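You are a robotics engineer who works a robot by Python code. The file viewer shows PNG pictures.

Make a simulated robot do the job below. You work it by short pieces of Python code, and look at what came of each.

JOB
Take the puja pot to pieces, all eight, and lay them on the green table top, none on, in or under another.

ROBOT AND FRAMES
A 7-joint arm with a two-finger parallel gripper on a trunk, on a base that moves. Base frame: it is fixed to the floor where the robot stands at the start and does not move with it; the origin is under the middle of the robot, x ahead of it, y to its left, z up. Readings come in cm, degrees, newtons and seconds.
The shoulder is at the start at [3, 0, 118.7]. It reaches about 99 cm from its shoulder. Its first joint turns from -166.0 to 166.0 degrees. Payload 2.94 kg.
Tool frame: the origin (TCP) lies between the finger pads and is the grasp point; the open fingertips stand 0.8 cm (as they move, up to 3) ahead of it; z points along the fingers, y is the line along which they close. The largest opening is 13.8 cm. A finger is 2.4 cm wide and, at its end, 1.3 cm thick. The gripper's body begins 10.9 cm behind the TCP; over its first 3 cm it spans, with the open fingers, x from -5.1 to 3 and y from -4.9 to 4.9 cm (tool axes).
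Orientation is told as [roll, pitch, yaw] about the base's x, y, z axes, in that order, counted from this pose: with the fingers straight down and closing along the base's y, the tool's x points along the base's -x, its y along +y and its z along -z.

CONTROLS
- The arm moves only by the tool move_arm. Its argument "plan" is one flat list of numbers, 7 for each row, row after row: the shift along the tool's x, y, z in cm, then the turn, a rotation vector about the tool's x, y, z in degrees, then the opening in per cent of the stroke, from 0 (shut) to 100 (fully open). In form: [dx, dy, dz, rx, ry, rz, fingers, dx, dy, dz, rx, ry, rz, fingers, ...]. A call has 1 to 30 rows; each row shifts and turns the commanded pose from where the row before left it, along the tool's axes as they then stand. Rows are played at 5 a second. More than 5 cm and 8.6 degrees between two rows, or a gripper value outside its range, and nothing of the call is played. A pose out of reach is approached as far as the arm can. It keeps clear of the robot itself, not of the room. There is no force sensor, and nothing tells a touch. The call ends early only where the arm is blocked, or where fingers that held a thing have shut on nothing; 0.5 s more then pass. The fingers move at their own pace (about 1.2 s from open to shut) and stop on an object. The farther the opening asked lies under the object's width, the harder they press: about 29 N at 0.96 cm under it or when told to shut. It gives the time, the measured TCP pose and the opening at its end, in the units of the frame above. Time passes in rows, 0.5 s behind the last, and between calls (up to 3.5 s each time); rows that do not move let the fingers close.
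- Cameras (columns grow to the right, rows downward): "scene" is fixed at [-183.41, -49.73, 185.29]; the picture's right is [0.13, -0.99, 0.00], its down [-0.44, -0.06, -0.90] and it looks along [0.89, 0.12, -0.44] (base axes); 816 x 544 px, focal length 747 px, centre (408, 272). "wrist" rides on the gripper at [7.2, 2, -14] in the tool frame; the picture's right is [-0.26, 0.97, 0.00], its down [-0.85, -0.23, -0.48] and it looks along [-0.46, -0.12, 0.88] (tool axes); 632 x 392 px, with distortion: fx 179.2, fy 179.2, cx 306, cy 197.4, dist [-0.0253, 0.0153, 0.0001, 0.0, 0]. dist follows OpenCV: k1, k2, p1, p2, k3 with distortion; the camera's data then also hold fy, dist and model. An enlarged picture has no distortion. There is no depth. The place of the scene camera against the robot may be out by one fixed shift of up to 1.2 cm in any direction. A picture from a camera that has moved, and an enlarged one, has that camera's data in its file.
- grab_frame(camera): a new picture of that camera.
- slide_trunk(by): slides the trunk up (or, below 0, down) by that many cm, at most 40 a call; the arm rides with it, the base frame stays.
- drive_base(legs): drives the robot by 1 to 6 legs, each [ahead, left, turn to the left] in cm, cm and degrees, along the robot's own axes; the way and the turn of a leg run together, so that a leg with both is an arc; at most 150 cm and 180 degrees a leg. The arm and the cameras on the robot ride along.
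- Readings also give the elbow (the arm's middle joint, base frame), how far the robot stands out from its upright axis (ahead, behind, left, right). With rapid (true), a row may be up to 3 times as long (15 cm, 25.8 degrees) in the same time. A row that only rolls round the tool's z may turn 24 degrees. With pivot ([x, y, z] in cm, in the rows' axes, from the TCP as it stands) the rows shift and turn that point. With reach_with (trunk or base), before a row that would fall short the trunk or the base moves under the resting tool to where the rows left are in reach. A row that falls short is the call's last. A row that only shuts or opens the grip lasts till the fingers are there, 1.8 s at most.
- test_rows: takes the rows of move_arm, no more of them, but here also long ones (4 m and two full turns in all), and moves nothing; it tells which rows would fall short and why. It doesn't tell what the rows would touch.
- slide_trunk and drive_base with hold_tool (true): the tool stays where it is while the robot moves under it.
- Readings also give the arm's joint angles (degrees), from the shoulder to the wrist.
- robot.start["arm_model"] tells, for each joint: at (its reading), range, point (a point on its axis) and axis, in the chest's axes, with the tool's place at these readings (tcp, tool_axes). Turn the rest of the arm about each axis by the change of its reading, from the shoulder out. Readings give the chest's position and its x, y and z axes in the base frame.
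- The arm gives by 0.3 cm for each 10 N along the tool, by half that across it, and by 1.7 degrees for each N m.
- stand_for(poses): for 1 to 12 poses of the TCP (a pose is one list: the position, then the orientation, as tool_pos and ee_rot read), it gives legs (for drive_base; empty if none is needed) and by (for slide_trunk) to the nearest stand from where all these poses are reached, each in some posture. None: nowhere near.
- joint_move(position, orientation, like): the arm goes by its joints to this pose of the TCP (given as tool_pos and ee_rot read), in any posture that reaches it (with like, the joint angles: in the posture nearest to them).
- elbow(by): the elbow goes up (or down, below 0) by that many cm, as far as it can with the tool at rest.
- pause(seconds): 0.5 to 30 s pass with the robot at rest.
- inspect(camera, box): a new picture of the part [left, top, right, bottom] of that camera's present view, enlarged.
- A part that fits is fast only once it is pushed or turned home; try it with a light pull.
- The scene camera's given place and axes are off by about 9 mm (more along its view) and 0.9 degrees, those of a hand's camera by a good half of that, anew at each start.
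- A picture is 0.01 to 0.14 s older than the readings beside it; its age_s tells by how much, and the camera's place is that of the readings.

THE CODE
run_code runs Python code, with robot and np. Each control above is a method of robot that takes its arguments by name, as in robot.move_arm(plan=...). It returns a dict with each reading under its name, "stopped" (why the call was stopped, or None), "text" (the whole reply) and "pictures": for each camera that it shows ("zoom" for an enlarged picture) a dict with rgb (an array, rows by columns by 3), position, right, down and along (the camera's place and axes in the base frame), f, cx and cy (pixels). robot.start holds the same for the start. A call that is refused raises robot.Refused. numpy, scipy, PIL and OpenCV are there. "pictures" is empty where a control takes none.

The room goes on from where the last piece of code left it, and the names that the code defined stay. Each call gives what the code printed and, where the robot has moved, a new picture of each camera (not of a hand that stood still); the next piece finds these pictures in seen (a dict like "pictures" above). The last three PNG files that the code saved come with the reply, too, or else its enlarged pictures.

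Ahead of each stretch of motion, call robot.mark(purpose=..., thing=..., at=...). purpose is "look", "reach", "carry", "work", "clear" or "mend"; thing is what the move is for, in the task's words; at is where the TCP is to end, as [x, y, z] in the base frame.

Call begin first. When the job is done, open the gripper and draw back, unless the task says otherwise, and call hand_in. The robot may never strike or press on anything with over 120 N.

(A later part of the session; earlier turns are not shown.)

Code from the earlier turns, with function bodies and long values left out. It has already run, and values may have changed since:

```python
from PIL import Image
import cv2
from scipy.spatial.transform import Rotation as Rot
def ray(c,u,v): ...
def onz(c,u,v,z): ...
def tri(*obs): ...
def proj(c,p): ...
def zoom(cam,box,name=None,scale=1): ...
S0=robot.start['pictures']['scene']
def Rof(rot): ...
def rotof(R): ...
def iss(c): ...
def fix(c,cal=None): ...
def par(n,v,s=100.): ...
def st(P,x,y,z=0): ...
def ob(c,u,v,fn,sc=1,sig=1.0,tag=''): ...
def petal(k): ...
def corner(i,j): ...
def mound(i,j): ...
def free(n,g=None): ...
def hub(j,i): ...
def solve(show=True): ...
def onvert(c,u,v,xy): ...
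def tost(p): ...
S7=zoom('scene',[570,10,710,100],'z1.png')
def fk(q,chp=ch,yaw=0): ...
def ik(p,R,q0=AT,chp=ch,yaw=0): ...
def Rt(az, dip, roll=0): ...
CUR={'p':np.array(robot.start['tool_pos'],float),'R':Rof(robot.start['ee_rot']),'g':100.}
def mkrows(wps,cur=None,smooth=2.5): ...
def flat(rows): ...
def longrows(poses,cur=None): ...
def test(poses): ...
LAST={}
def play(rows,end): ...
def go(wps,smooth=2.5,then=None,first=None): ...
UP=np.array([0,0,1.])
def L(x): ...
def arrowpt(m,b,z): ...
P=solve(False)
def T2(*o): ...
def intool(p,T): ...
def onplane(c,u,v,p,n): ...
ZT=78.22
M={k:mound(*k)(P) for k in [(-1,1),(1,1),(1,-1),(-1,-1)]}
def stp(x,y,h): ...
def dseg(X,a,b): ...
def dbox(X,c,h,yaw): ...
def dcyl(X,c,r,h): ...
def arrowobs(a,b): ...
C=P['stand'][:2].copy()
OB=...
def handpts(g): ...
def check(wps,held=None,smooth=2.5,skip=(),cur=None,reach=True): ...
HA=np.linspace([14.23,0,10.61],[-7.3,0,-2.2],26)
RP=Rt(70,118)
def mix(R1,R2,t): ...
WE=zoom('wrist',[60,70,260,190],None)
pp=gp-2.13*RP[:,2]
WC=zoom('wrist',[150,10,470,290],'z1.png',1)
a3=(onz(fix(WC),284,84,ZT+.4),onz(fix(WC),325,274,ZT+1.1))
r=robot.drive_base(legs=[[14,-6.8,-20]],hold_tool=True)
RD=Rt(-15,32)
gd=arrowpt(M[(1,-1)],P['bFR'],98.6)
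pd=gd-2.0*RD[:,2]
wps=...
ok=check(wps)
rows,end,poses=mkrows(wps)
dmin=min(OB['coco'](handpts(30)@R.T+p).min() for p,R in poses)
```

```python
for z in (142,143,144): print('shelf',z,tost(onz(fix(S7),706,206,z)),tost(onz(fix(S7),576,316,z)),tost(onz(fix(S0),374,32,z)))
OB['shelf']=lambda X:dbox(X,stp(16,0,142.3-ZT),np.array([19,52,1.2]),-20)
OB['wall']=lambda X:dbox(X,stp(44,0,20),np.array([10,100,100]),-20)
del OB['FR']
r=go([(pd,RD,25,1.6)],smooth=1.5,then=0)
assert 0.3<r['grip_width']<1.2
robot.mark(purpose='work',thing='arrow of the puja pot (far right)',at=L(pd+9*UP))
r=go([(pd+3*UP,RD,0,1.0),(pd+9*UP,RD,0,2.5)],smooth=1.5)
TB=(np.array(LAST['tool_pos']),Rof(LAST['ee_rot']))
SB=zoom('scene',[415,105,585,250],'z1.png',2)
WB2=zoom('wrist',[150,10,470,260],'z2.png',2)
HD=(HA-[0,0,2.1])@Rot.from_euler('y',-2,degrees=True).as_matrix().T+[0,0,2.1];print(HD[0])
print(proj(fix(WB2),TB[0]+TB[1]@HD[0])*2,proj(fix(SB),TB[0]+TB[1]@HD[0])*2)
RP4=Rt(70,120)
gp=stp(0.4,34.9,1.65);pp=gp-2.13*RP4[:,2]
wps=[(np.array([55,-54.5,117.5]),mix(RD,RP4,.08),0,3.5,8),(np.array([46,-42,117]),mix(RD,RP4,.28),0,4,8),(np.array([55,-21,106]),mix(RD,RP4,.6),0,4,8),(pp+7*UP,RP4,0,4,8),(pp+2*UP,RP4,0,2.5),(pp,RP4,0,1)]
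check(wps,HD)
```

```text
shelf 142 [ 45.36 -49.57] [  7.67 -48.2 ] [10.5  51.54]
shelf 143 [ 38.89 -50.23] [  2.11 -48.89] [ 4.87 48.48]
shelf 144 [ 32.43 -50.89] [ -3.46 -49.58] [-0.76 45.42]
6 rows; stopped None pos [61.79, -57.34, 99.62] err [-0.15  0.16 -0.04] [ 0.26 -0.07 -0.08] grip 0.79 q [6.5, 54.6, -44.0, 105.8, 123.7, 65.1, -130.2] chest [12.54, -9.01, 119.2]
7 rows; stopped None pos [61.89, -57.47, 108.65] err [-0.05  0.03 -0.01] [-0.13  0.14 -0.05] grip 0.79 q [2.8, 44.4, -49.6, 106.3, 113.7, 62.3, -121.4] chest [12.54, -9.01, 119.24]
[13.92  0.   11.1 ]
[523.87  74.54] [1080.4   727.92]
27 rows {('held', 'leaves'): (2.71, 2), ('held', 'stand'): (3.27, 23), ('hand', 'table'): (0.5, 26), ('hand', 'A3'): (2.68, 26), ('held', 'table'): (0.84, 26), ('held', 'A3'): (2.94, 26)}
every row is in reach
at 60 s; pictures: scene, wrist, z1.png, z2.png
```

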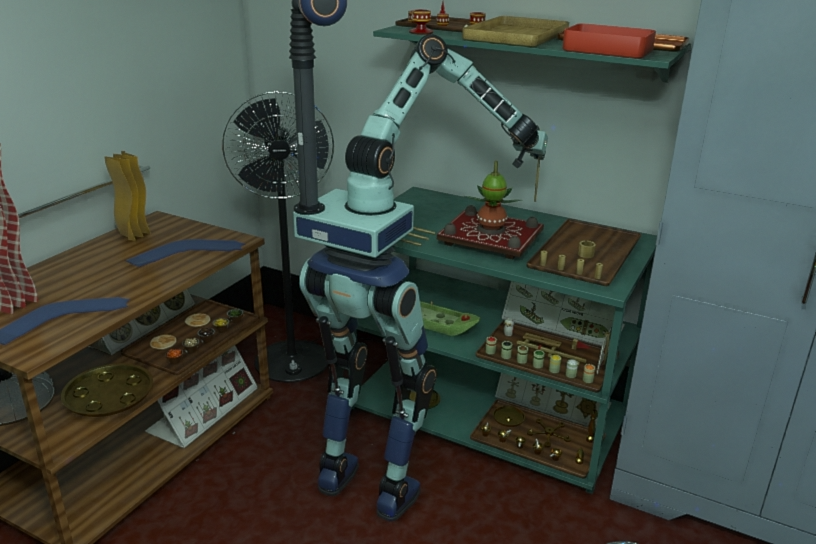

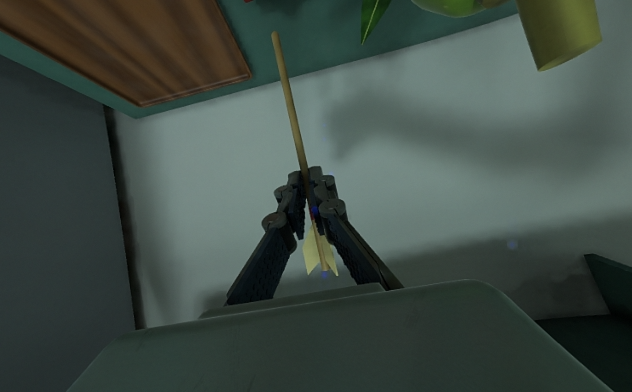

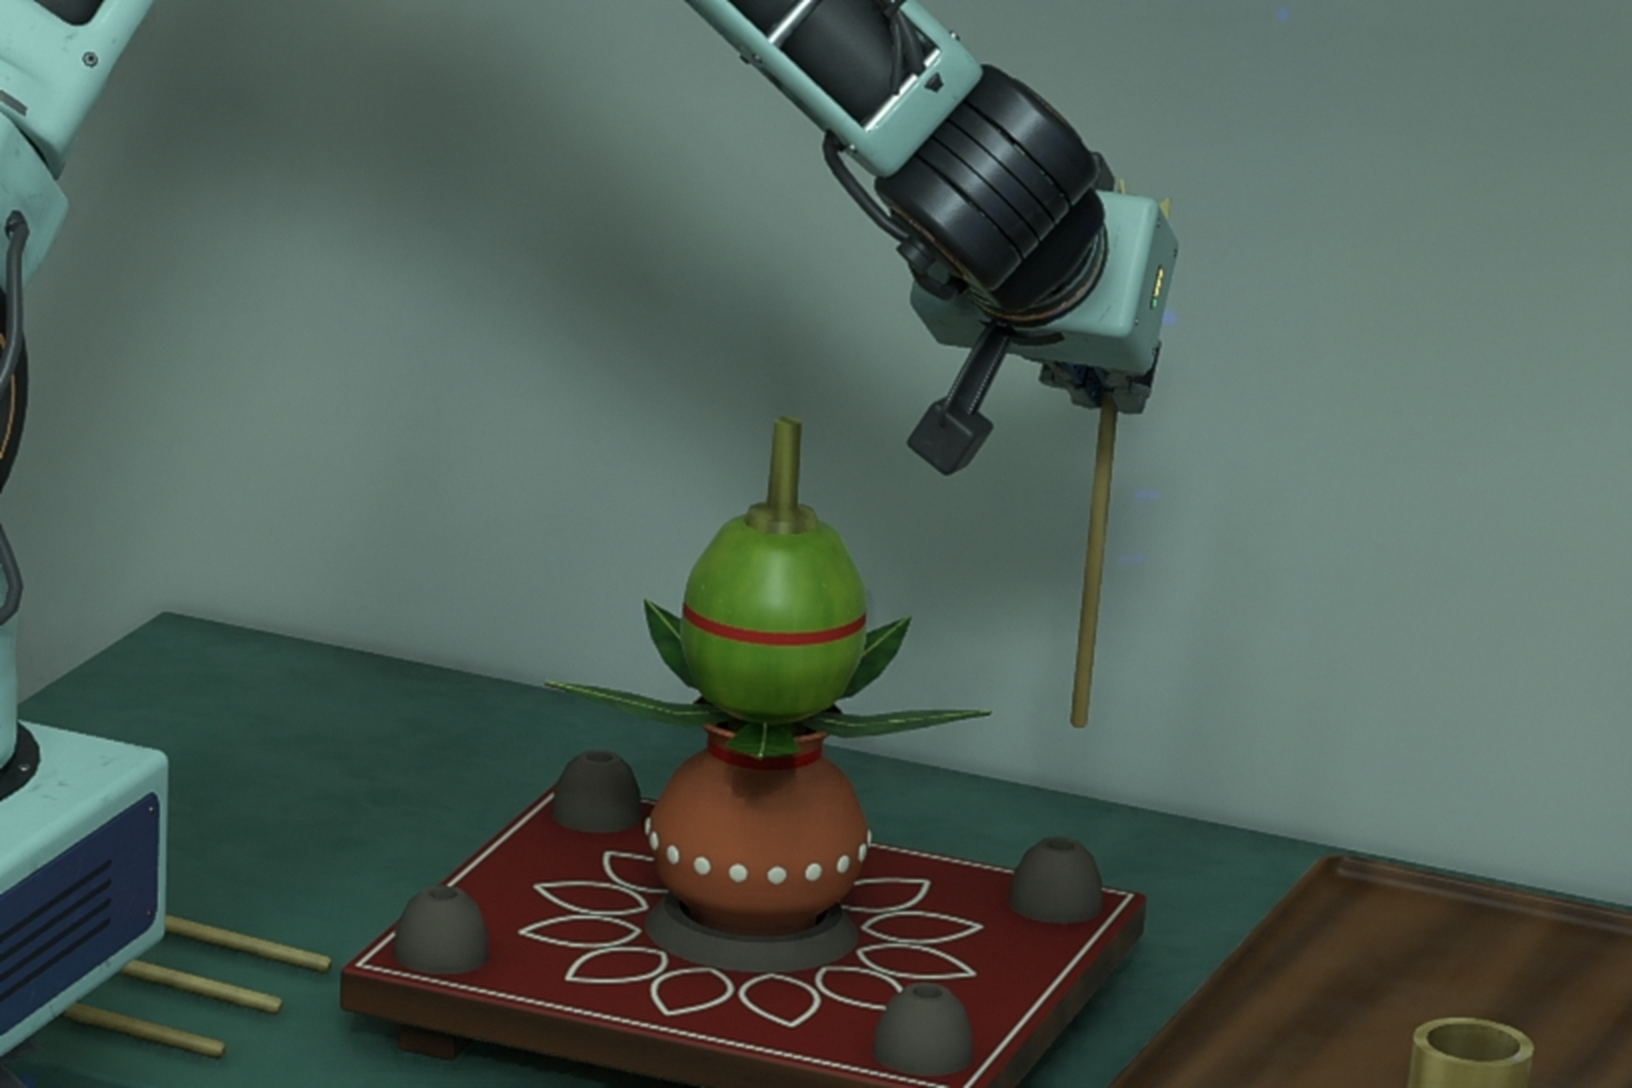

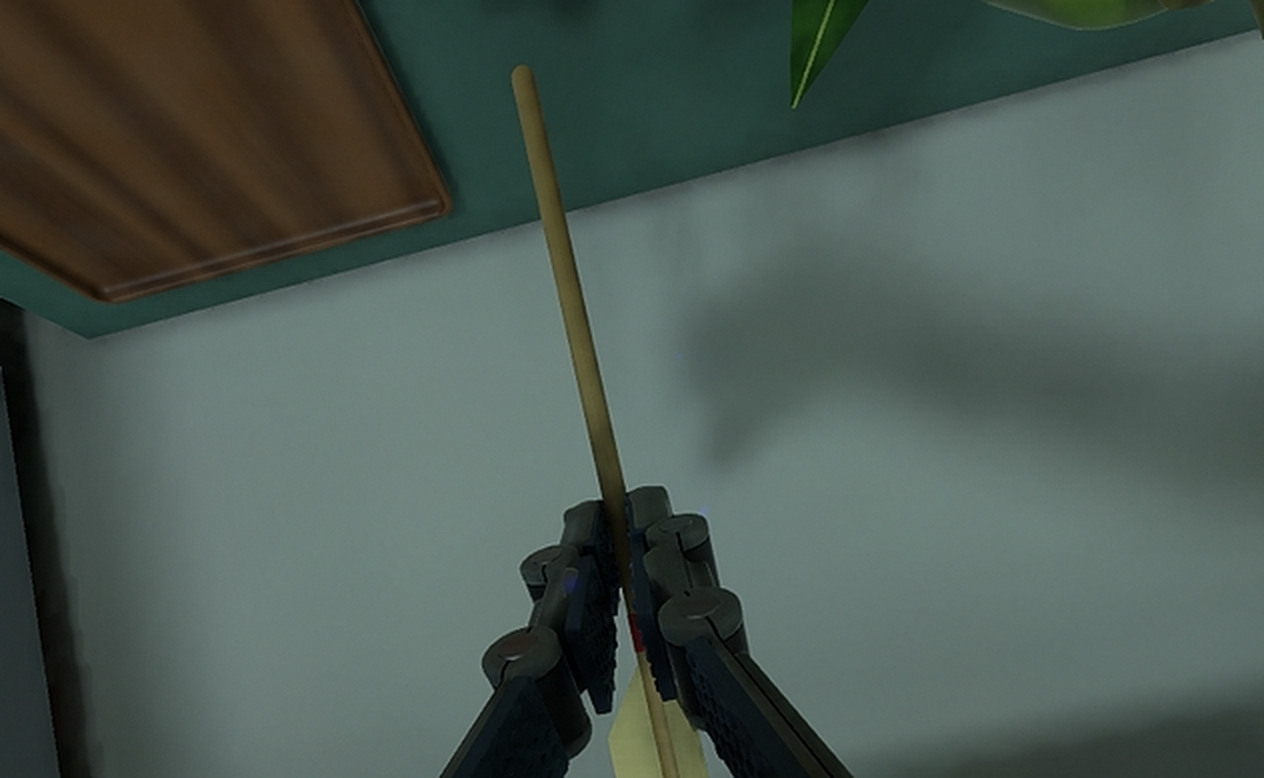

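```python
robot.mark(purpose='carry',thing='arrow of the puja pot (far right)',at=L(pp))
r=go(wps)
assert r['grip_width']>.4 and np.linalg.norm(np.array(r['tool_pos'])-pp)<.4
robot.mark(purpose='clear',thing='arrow of the puja pot (far right)',at=L(pp+6*UP))
go([(pp+6*UP,RP4,24,3)],smooth=1,first=24)
WC=zoom('wrist',[150,10,470,290],'z1.png',2)
print(LAST['elbow'])
```

```text
27 rows; stopped None pos [69.67, -9.64, 81.58] err [ 0.03  0.04 -0.13] [-0.15 -0.13  0.2 ] grip 0.79 q [-39.1, 69.0, -11.4, 70.7, -16.5, 58.9, -45.6] chest [12.55, -9.01, 119.28]
4 rows; stopped None pos [69.62, -9.59, 87.7] err [-0.02  0.09 -0.01] [ 0.01 -0.28  0.15] grip 3.22 q [-39.3, 61.6, -11.4, 74.3, -17.0, 62.3, -47.2] chest [12.55, -9.01, 119.27]
[47.12, 0.32, 133.27]
at 68 s; pictures: scene, wrist, z1.png
```

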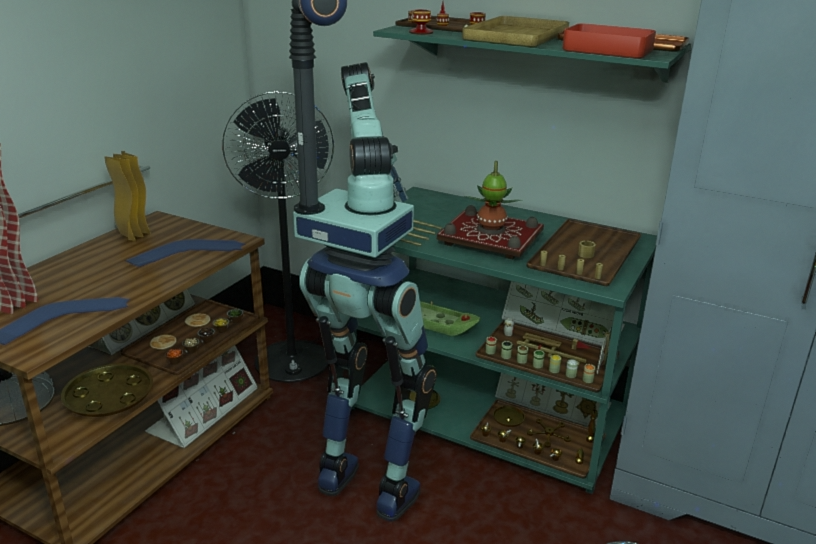

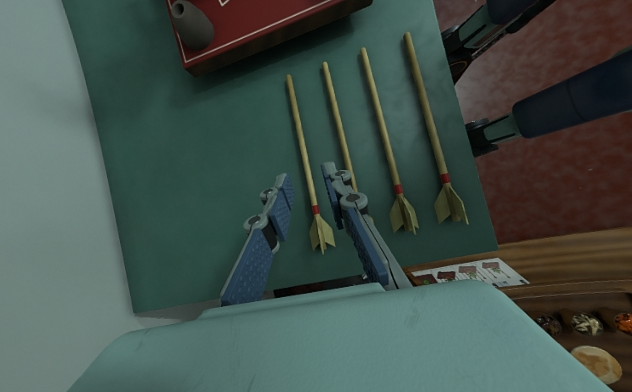

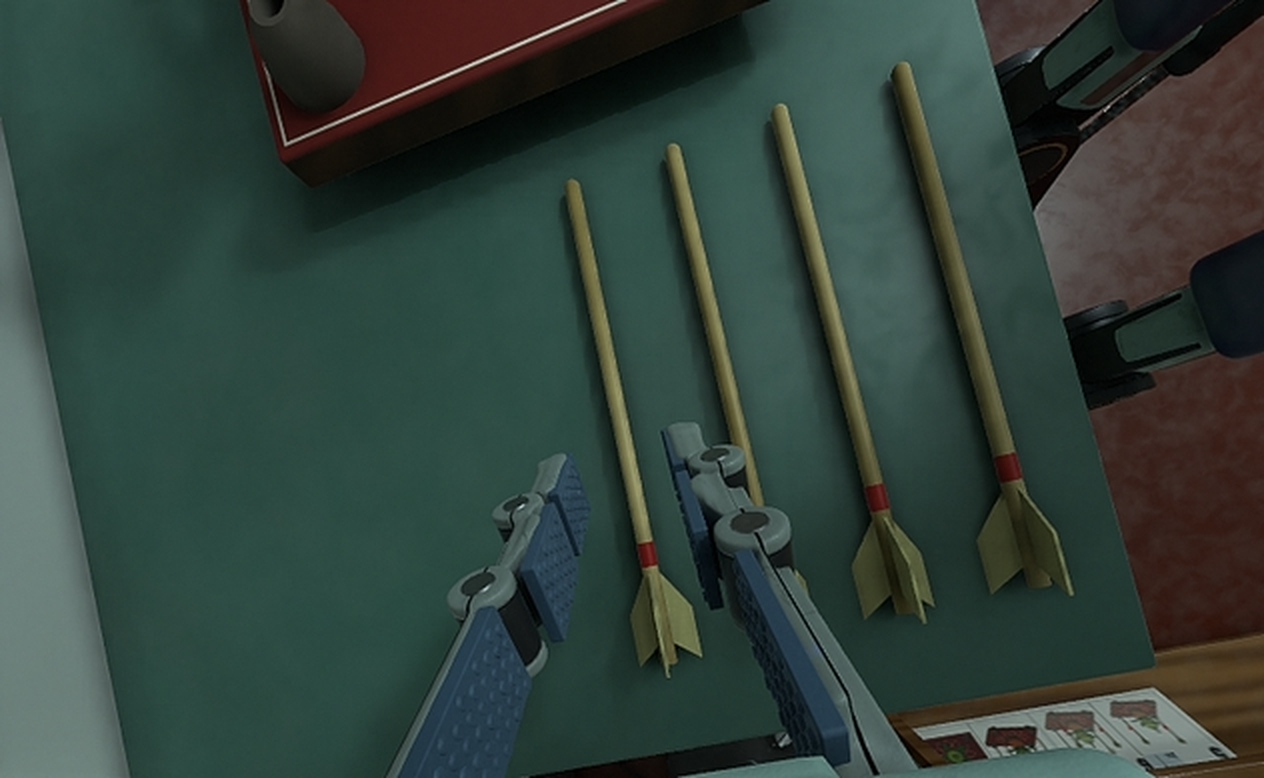

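```python
a4=(onz(fix(WC),572/2,181/2,ZT+.4),onz(fix(WC),647/2,554/2,ZT+1.1));print([tost(a) for a in a4])
OB['A4']=arrowobs(*a4)
def radial(c,u,v,az):
    e=np.array([np.cos(np.radians(az)),np.sin(np.radians(az)),0]);n=np.cross(UP,e);p=onplane(c,u,v,np.r_[C,94],n);return round(float((p[:2]-C)@e[:2]),2),round(float(p[2]),2)
print('leaf 37',[radial(WE,u/2,v/2,36) for u,v in ((790,393),(912,378),(1260,430))],'leaf180',[radial(WE,u/2,v/2,180) for u,v in ((400,383),(205,359),(0,372))])
print('coco',[onvert(WE,u/2,v/2,C) for u,v in ((282,728),(973,675),(978,735),(258,625),(318,455),(893,468))])
RE=Rt(-36,45);ge=np.r_[C,97.5];pe=ge-1.3*RE[:,2]
wps=[(np.array([58,-24,103]),mix(RP4,RE,.55),60,4.2,8),(pe-10*RE[:,2],RE,82,4,8),(pe-5.5*RE[:,2],RE,82,2)]
if check(wps):
    robot.mark(purpose='reach',thing='coconut of the puja pot',at=L(pe))
    go(wps)
    SB=zoom('scene',[400,130,580,270],'z2.png',1)
    WD=zoom('wrist',[150,80,470,300],'z3.png',2)
    print(proj(fix(WD),ge)*2,proj(fix(WD),P['stem'])*2)
    check([(pe,RE,78,1.8)],reach=False)
```

```text
[array([-0.3 , 18.47]), array([ 1.04, 37.91])]
leaf 37 [(2.28, 92.9), (4.09, 92.86), (9.38, 94.43)] leaf180 [(2.5, 92.91), (4.25, 92.92), (5.85, 93.39)]
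coco [(np.float64(97.69), np.float64(-4.17)), (np.float64(97.64), np.float64(3.99)), (np.float64(98.66), np.float64(3.88)), (np.float64(96.35), np.float64(-4.21)), (np.float64(93.97), np.float64(-3.41)), (np.float64(93.96), np.float64(3.44))]
21 rows {('hand', 'coco'): (3.2, 20)}
every row is in reach
21 rows; stopped None pos [54.55, -41.03, 102.18] err [ 0.02 -0.01 -0.13] [-0.12 -0.04  0.23] grip 11.13 q [9.7, 18.0, -11.3, 140.1, -14.0, -23.7, 12.1] chest [12.58, -9.11, 119.36]
[623.37 310.73] [679.99 570.59]
6 rows {('hand', 'coco'): (1.29, 5), ('hand', 'leaves'): (1.15, 5), ('hand', 'pot'): (3.17, 5)}
at 72 s; pictures: scene, wrist, z2.png, z3.png
```

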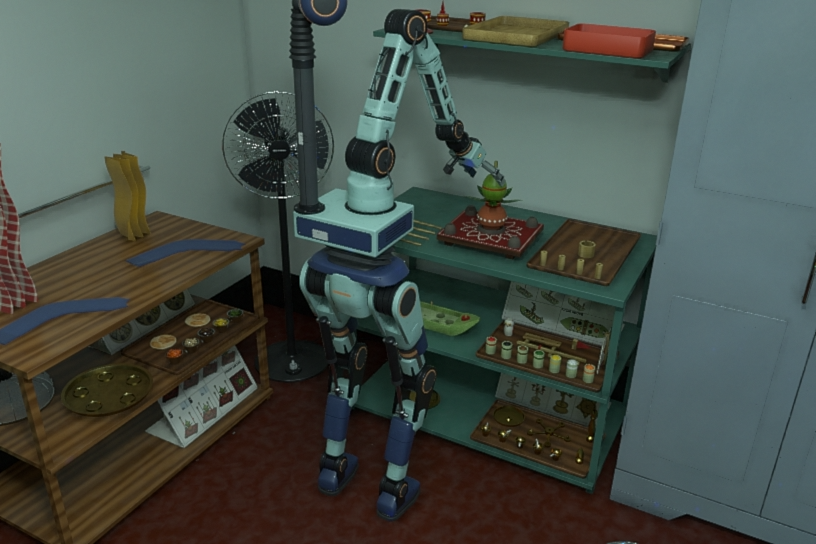

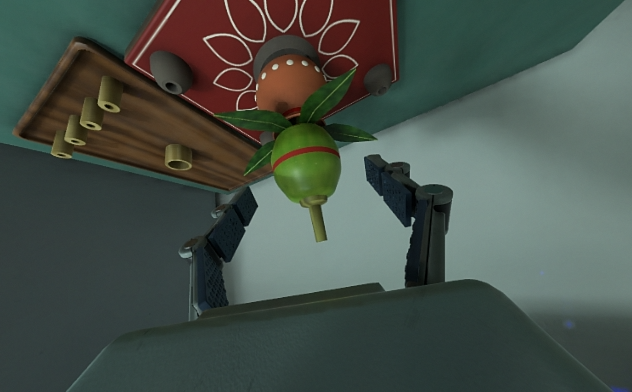

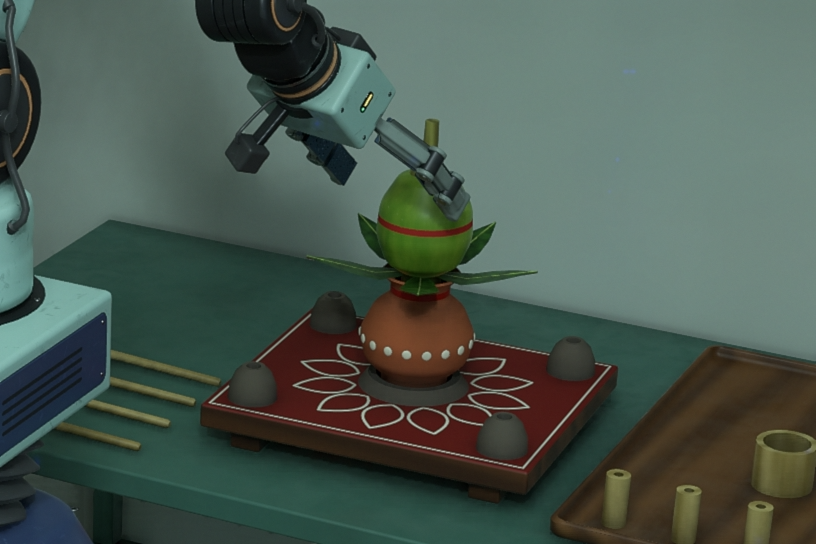

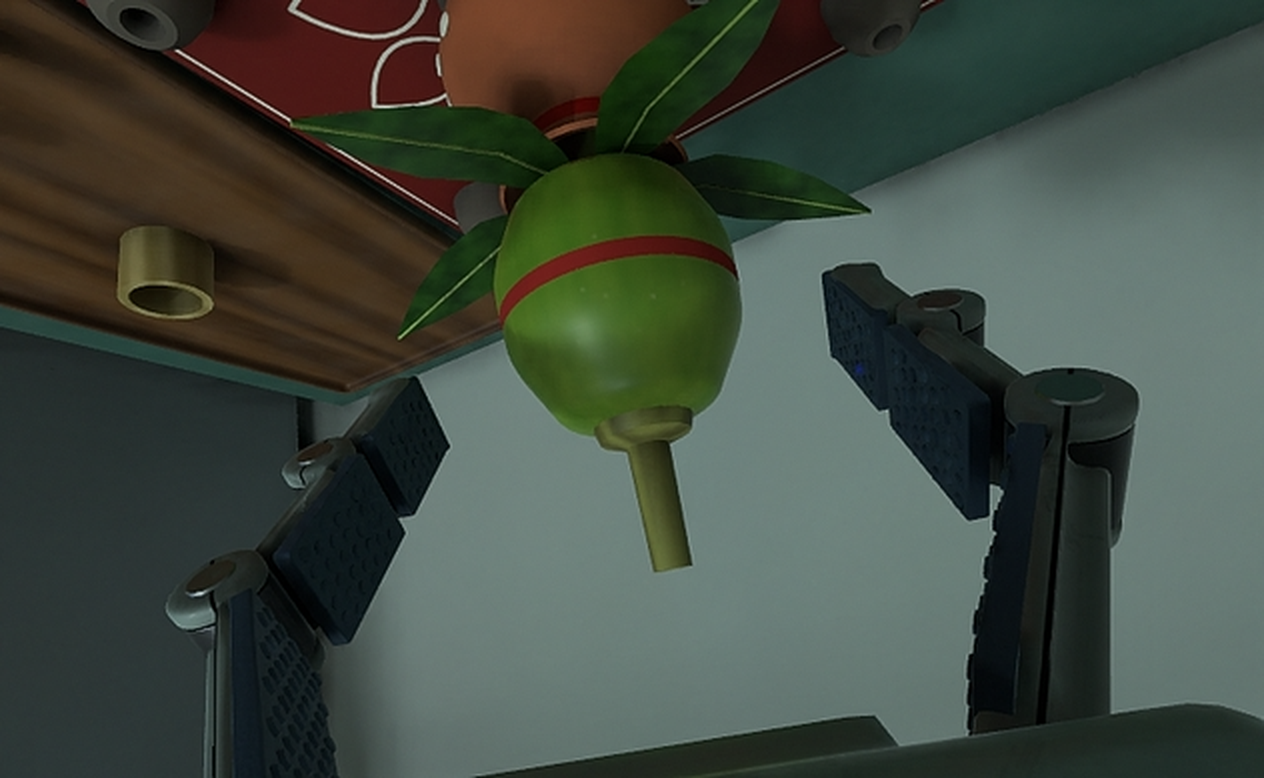

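```python
ge=np.r_[C,97.25]-0.17*RE[:,1];pe=ge-1.3*RE[:,2]
r=go([(pe,RE,76,1.8)],smooth=1.5,then=0)
assert 7<r['grip_width']<8.6
robot.mark(purpose='work',thing='coconut of the puja pot',at=L(pe+8*UP))
r=go([(pe+2.5*UP,RE,0,1.0),(pe+8*UP,RE,0,2.2)],smooth=1.5)
TE=(np.array(LAST['tool_pos']),Rof(LAST['ee_rot']))
SE=zoom('scene',[455,135,535,230],'z1.png',2)
WF=zoom('wrist',[180,20,400,160],None)
def bright(z,name,k=1.7): Image.fromarray(np.clip(z['rgb'].astype(float)*k,0,255).astype('uint8')).resize((z['rgb'].shape[1]*2,z['rgb'].shape[0]*2),Image.LANCZOS).save(name)
bright(WF,'z2.png')
```

```text
6 rows; stopped None pos [57.51, -43.42, 98.12] err [-0.07  0.02 -0.05] [-0.12 -0.04  0.23] grip 8.26 q [10.5, 28.7, -10.5, 133.1, -13.4, -27.4, 12.8] chest [12.56, -9.1, 119.36]
7 rows; stopped None pos [57.59, -43.46, 106.07] err [ 0.01 -0.02 -0.1 ] [-0.06  0.04  0.23] grip 8.26 q [14.0, 15.5, -6.7, 132.2, -19.3, -13.4, 16.9] chest [12.59, -9.13, 119.36]
at 77 s; pictures: scene, wrist, z1.png, z2.png
```

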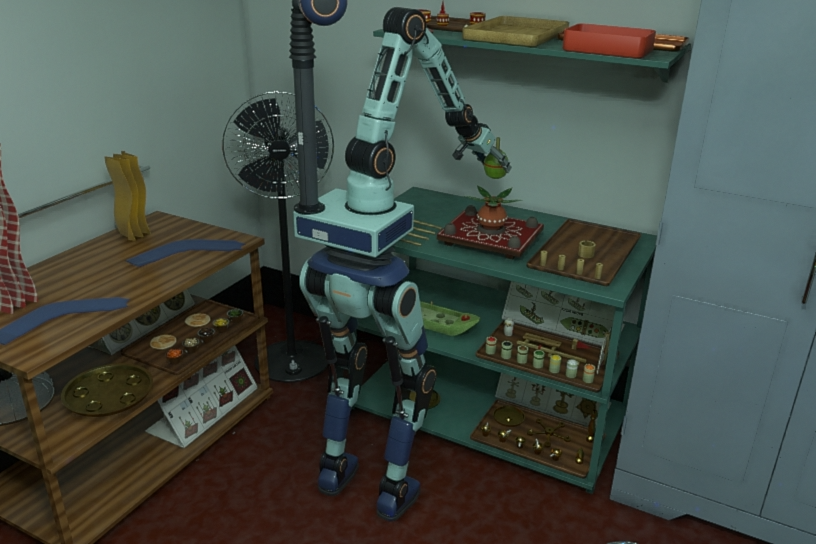

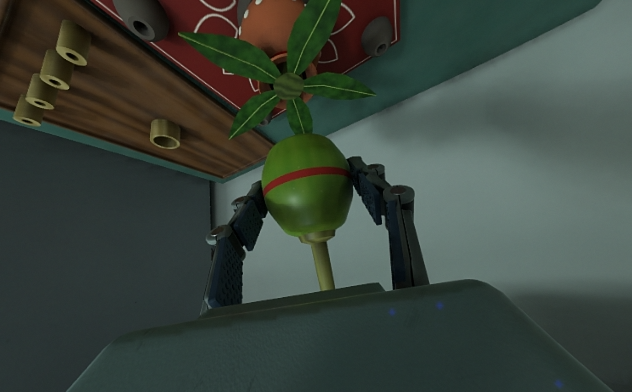

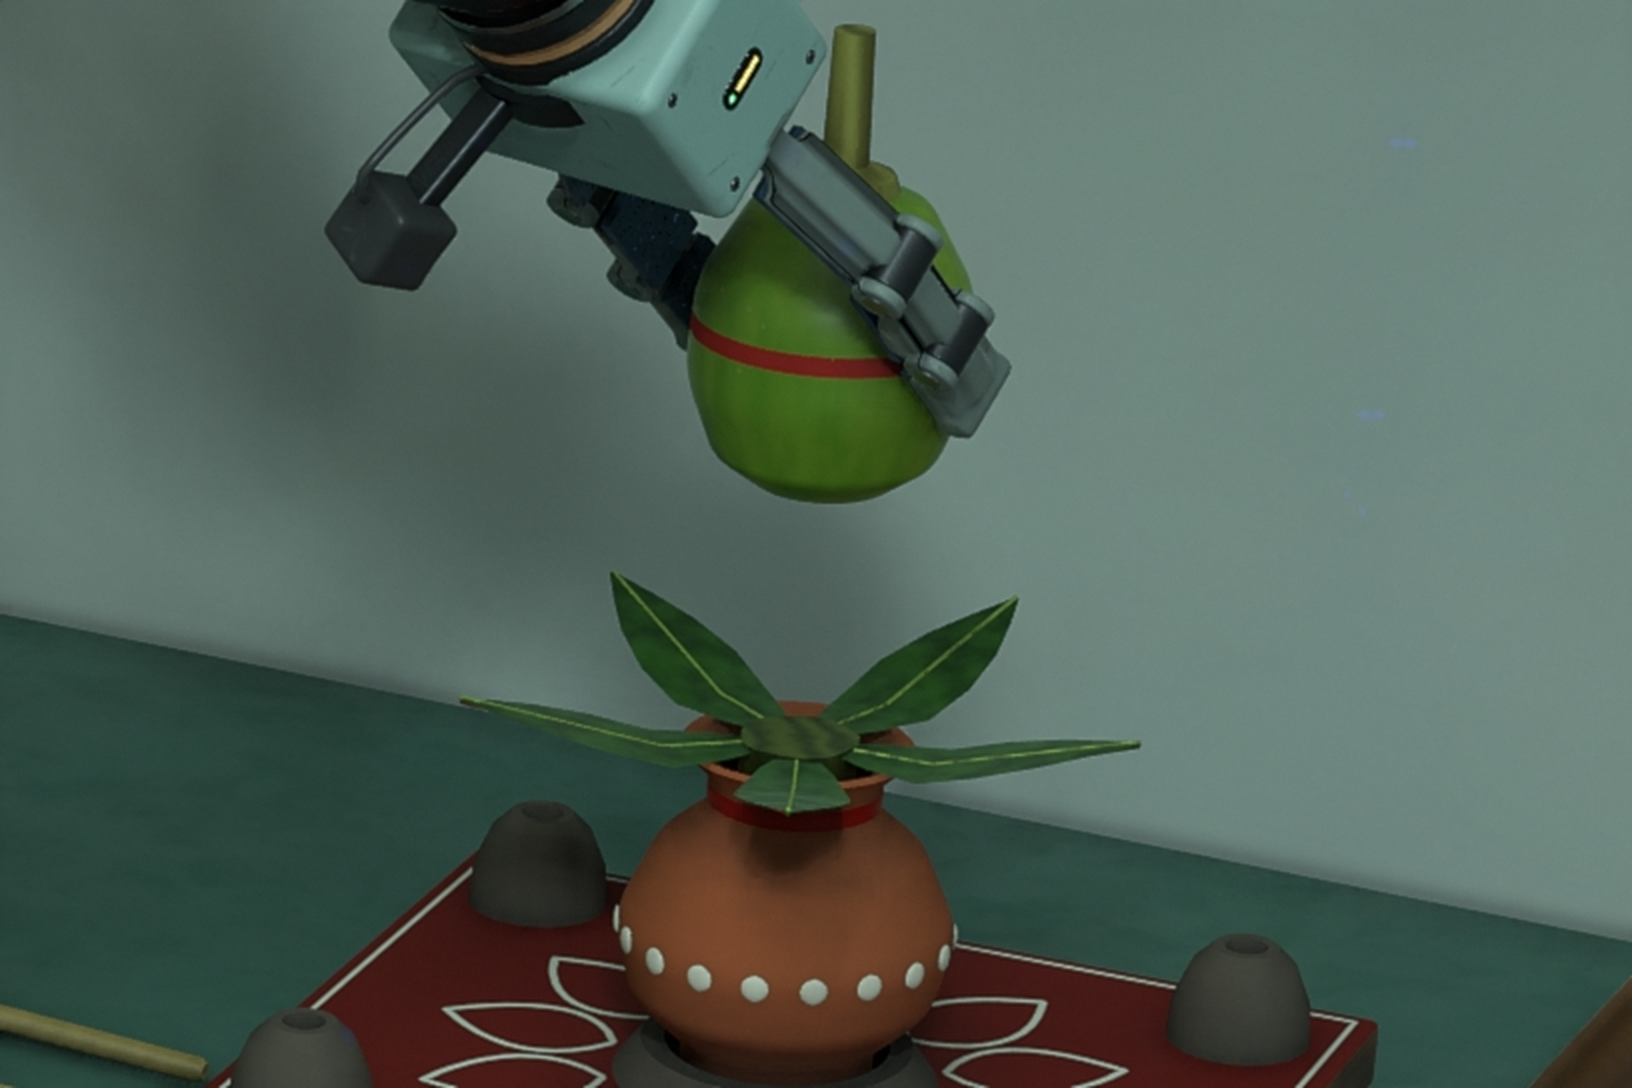

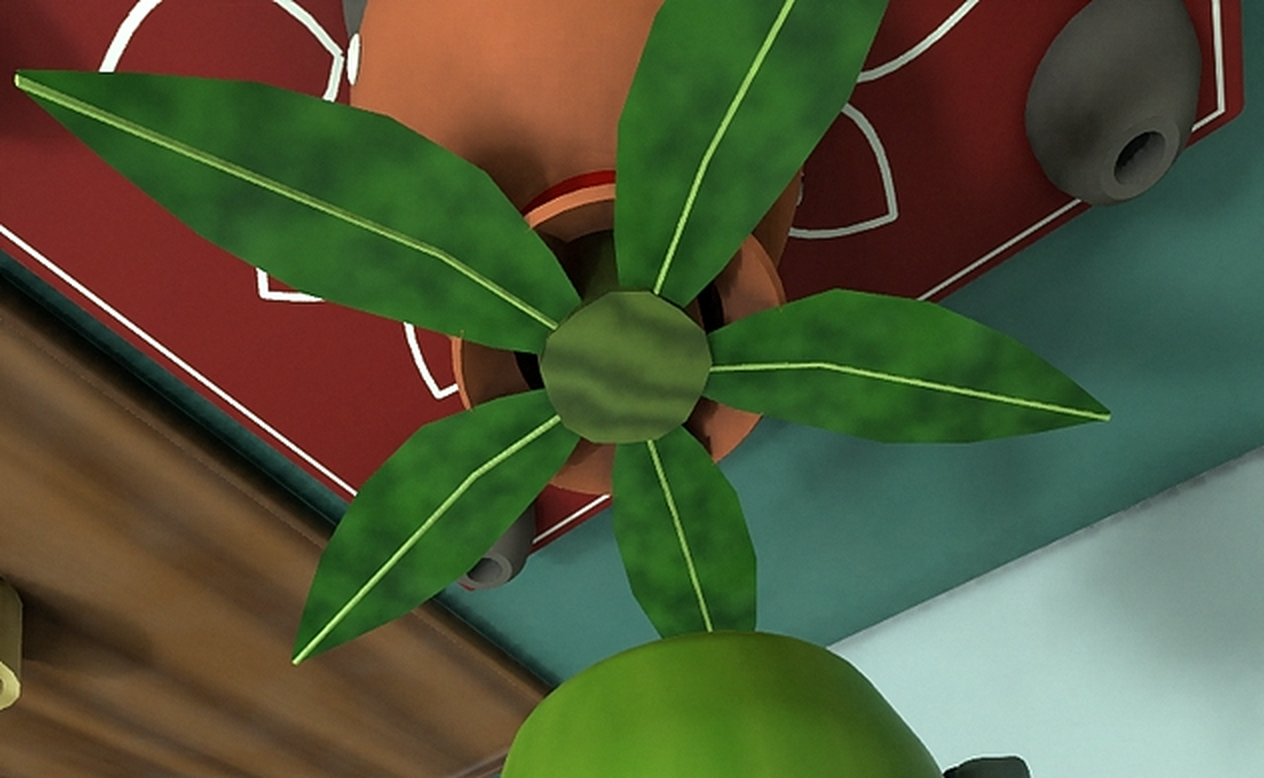

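```python
WG=zoom('wrist',[220,115,400,300],None)
def overlay(c,pts,name,k=1.6,sc=2):
    im=cv2.resize(np.clip(c['rgb'].astype(float)*k,0,255).astype('uint8'),None,fx=sc,fy=sc,interpolation=cv2.INTER_CUBIC)
    for p in proj(fix(c),np.array(pts)): cv2.circle(im,(int(round(p[0]*sc+.5*(sc-1))),int(round(p[1]*sc+.5*(sc-1)))),2,(255,0,255),-1)
    Image.fromarray(im).save(name)
def circ(c,r,n=36): a=np.linspace(0,2*np.pi,n,endpoint=False);return list(np.array(c)+np.c_[r*np.cos(a),r*np.sin(a),0*a])
cc=TE[0]+TE[1]@[0,0,1.3]
pts=circ(cc+.4*UP,4.1)+circ(cc+9.17*UP,.6,8)+circ(cc+4.9*UP,1.55,12)+circ(cc-4.1*UP,2.2)
overlay(WG,pts,'z1.png');overlay(SE,pts,'z2.png',1.2)
print('hub',T2((SE,800,737),(WF,626,367)))
LT={}
for n,a,b in (('180',(788,813),(16,77)),('-107',(1140,744),(295,662)),('37',(613,572),(1110,416))):
    LT[n]=T2((SE,*a),(WF,*b));print(n,LT[n])
for n,a,b in (('-107',(940,763),(473,476)),('37',(725,695),(825,366))): print('kink',n,T2((SE,*a),(WF,*b)))
```

```text
hub (array([ 58.12, -43.79,  93.02]), [0.09, 0.09])
180 (array([ 47.89, -43.93,  94.66]), [0.02, 0.02])
-107 (array([ 55.17, -53.73,  94.69]), [0.02, 0.02])
37 (array([ 66.32, -37.64,  94.86]), [0.02, 0.02])
kink -107 (array([ 57.01, -47.96,  92.92]), [0.1, 0.1])
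kink 37 (array([ 61.76, -41.41,  92.83]), [0.05, 0.05])
at 77 s; pictures: z1.png, z2.png
```

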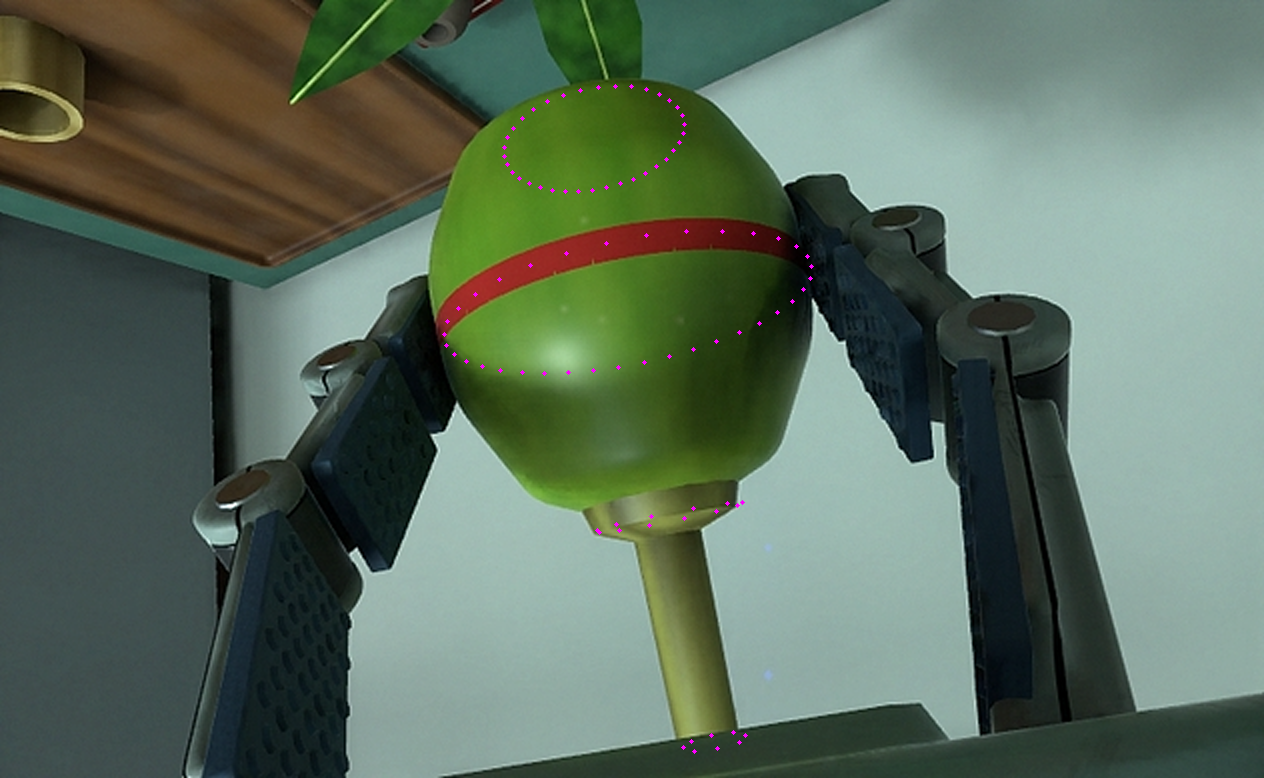

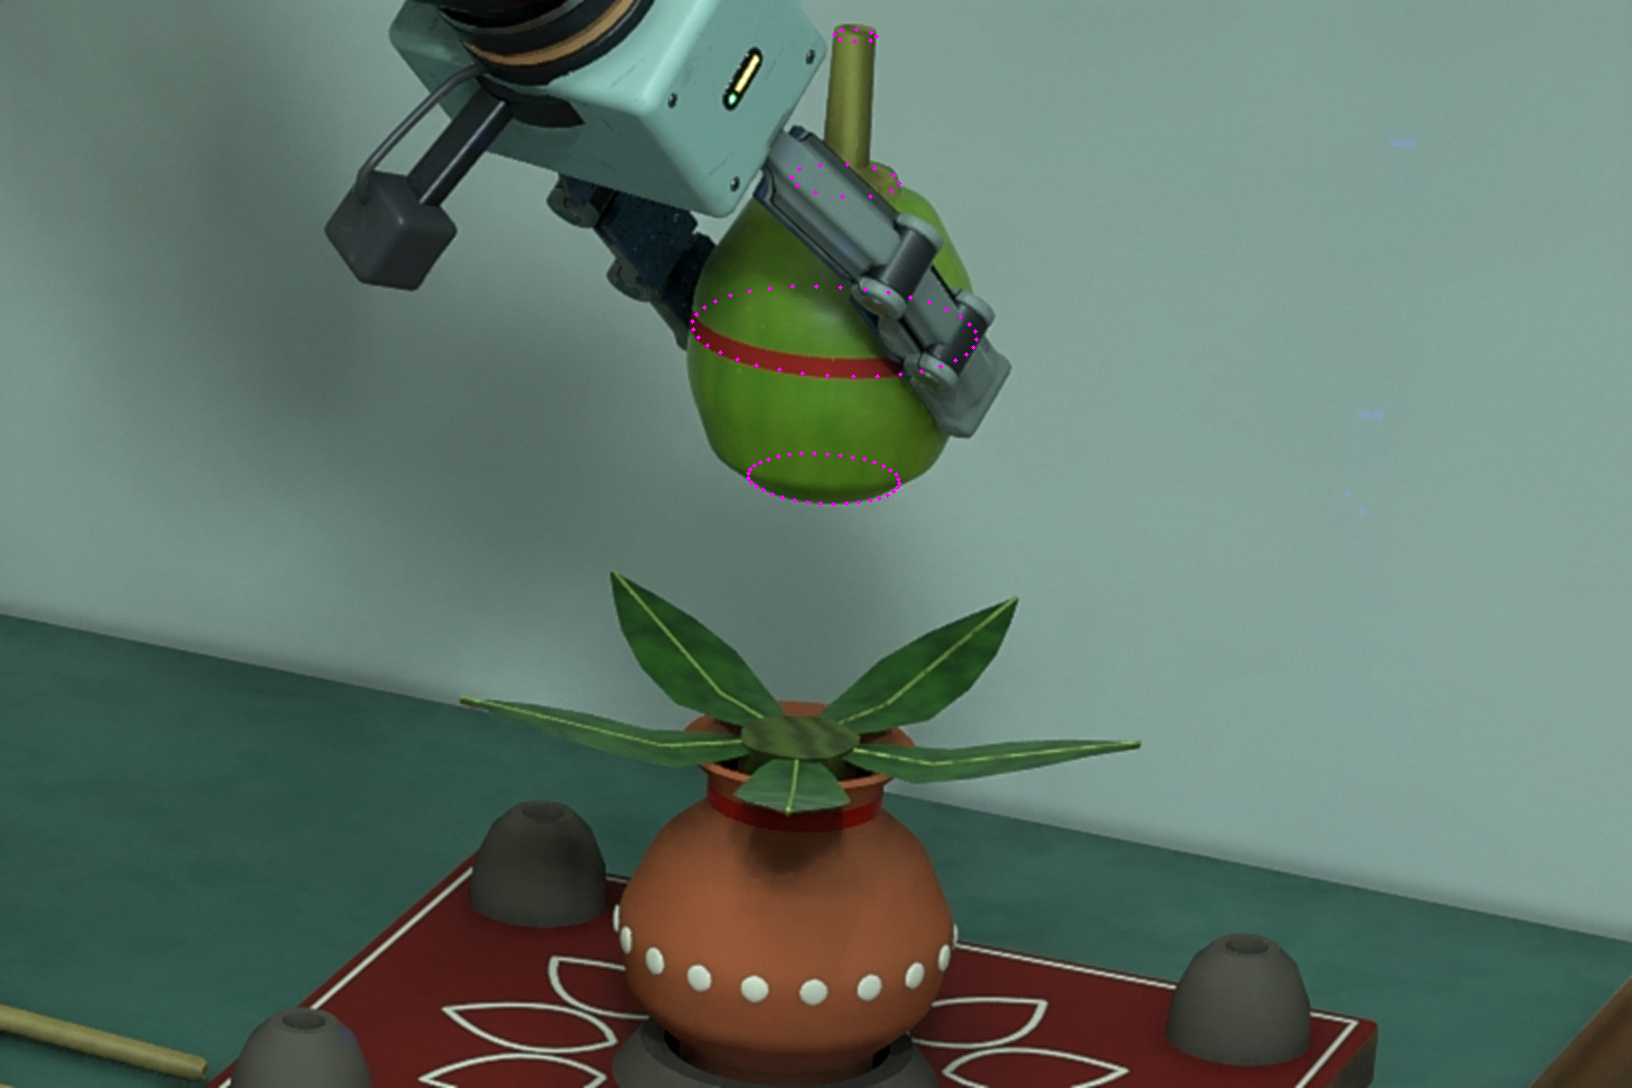

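```python
del OB['coco']
HC=(np.array(circ(cc,4.15,12)+circ(cc-4.2*UP,2.2,8)+circ(cc-3.2*UP,3.4,8)+[cc+9.2*UP])-TE[0])@TE[1]
RF=Rt(-20,45);gf=stp(26,19,4.2);pf=gf-1.3*RF[:,2]
wps=[(np.array([72,-34,104]),mix(RE,RF,.55),0,3.8,8),(pf+9*UP-[2,0,0],RF,0,3.8,8),(pf+2*UP,RF,0,2.5),(pf,RF,0,.7)]
if check(wps,HC):
    robot.mark(purpose='carry',thing='coconut of the puja pot',at=L(pf))
    go(wps)
    TF=(np.array(LAST['tool_pos']),Rof(LAST['ee_rot']));cc=TF[0]+TF[1]@[0,0,1.3]
    pts=circ(cc+.4*UP,4.1)+circ(cc+9.17*UP,.6,8)+circ(cc+4.9*UP,1.55,12)+circ(cc-4.1*UP,2.2)
    overlay(zoom('wrist',[220,115,400,300]),pts,'z1.png');zoom('scene',[410,150,510,230],'z2.png')
```

```text
18 rows {('held', 'table'): (-0.0, 17), ('hand', 'table'): (2.32, 17)}
every row is in reach
18 rows; stopped None pos [87.96, -33.4, 83.32] err [-0.1  -0.19 -0.02] [ 0.1  -0.14  0.04] grip 8.26 q [-6.9, 68.1, -6.2, 78.3, -3.1, -11.2, 10.6] chest [12.6, -9.11, 119.36]
at 80 s; pictures: scene, wrist, z1.png, z2.png
```

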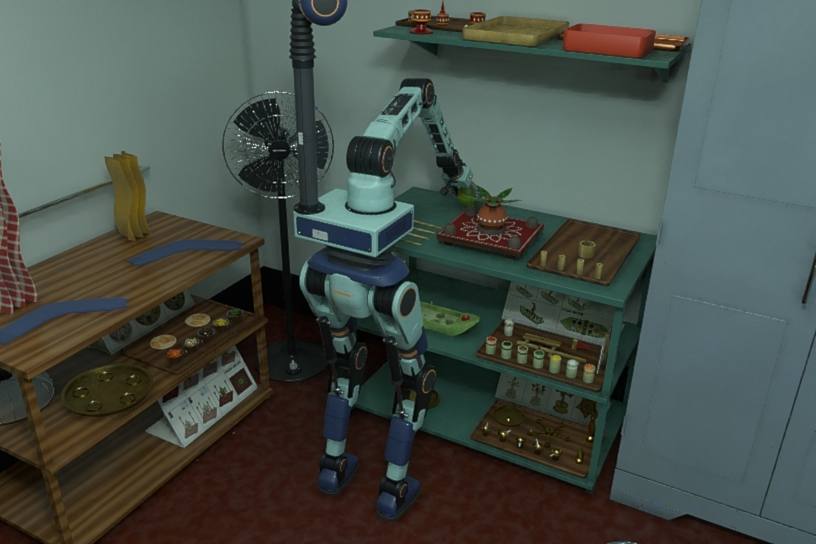

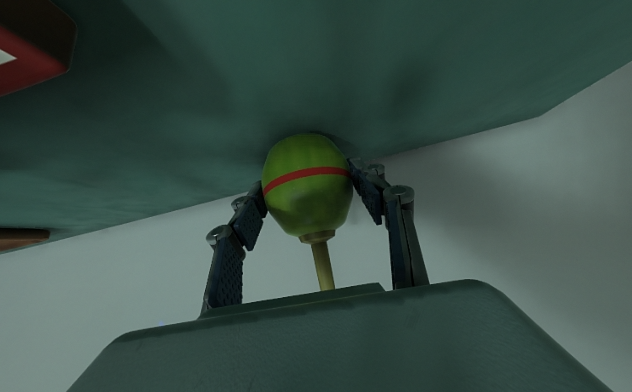

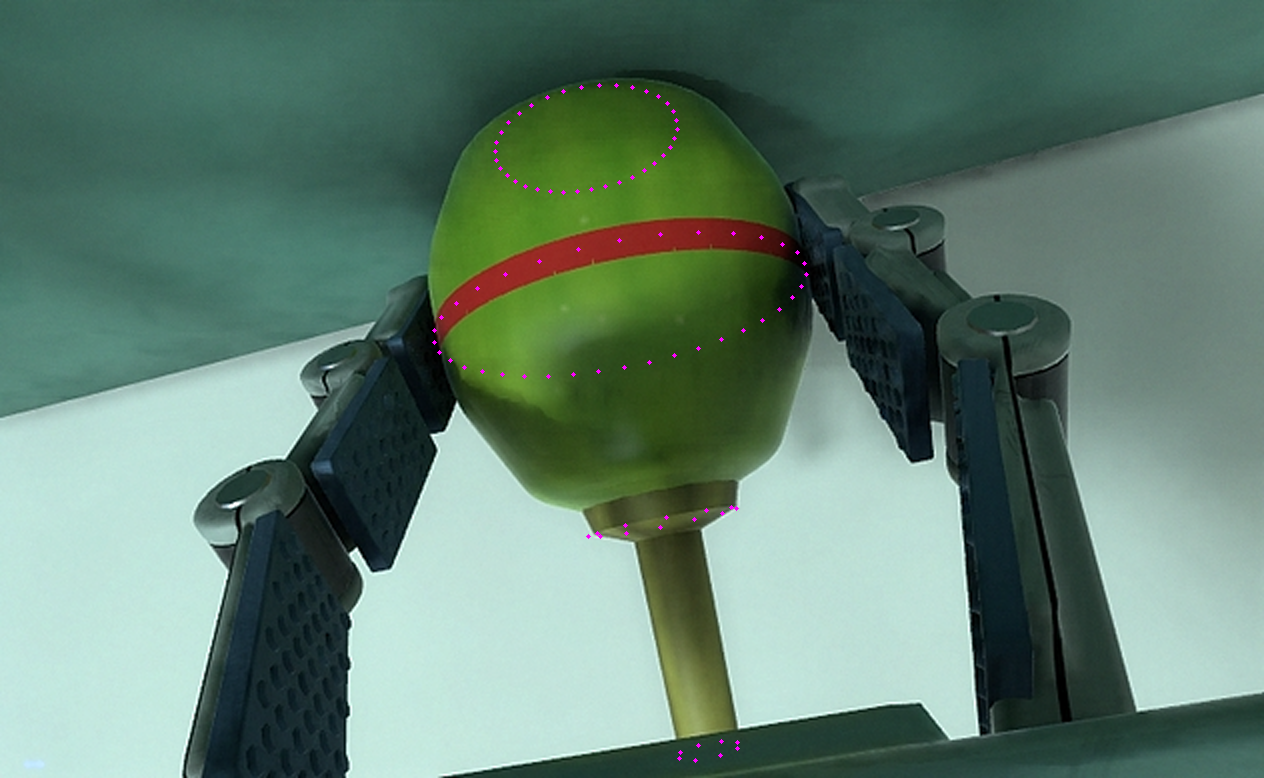

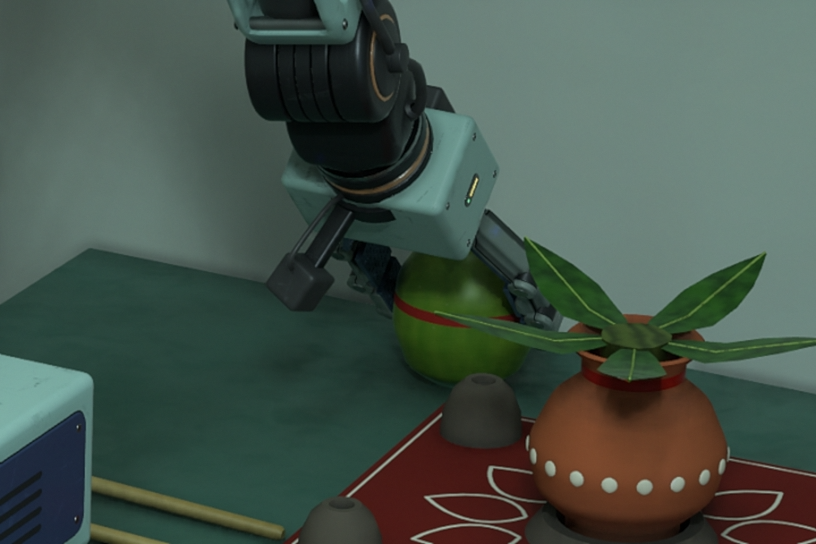

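```python
back=pf-10*RF[:,2]
robot.mark(purpose='clear',thing='coconut of the puja pot',at=L(back))
play([[0]*6+[77]],dict(CUR,g=77))
overlay(zoom('wrist',[220,115,400,300]),pts,'z1.png')
# outline of the leaf that points to the robot
HB=np.array([58.25,-43.85,93.0])
e=np.array([-1,-0.008,0]);nrm=np.array([0.29,0,1.]);nrm/=np.linalg.norm(nrm)
for u,v in ((16,72),(255,82),(388,115),(485,172),(582,303),(538,353),(465,337),(325,303),(210,245),(105,162),(440,256)):
    p=onplane(WF,u/2,v/2,HB+4.25*e-.1*UP,nrm)
    if (p-HB)@e<4.25: p=onplane(WF,u/2,v/2,HB-.1*UP,UP)
    print(p,round((p-HB)@e,2))
```

```text
1 rows; stopped None pos [87.97, -33.13, 83.33] err [-0.09  0.08 -0.01] [ 0.1  -0.14  0.04] grip 10.7 q [-7.0, 68.0, -6.2, 78.4, -3.0, -11.3, 10.6] chest [12.56, -9.09, 119.36]
[ 47.89 -43.89  94.67] 10.36
[ 50.43 -42.63  93.93] 7.81
[ 52.23 -42.18  93.41] 6.01
[ 54.   -42.27  92.9 ] 4.23
[ 56.63 -43.18  92.9 ] 1.61
[ 56.51 -44.52  92.9 ] 1.74
[ 55.18 -45.03  92.9 ] 3.08
[ 52.68 -45.6   93.28] 5.59
[ 50.67 -45.29  93.87] 7.6
[ 49.05 -44.61  94.34] 9.2
[ 54.07 -43.92  92.9 ] 4.18
at 81 s; pictures: scene, wrist, z1.png
```

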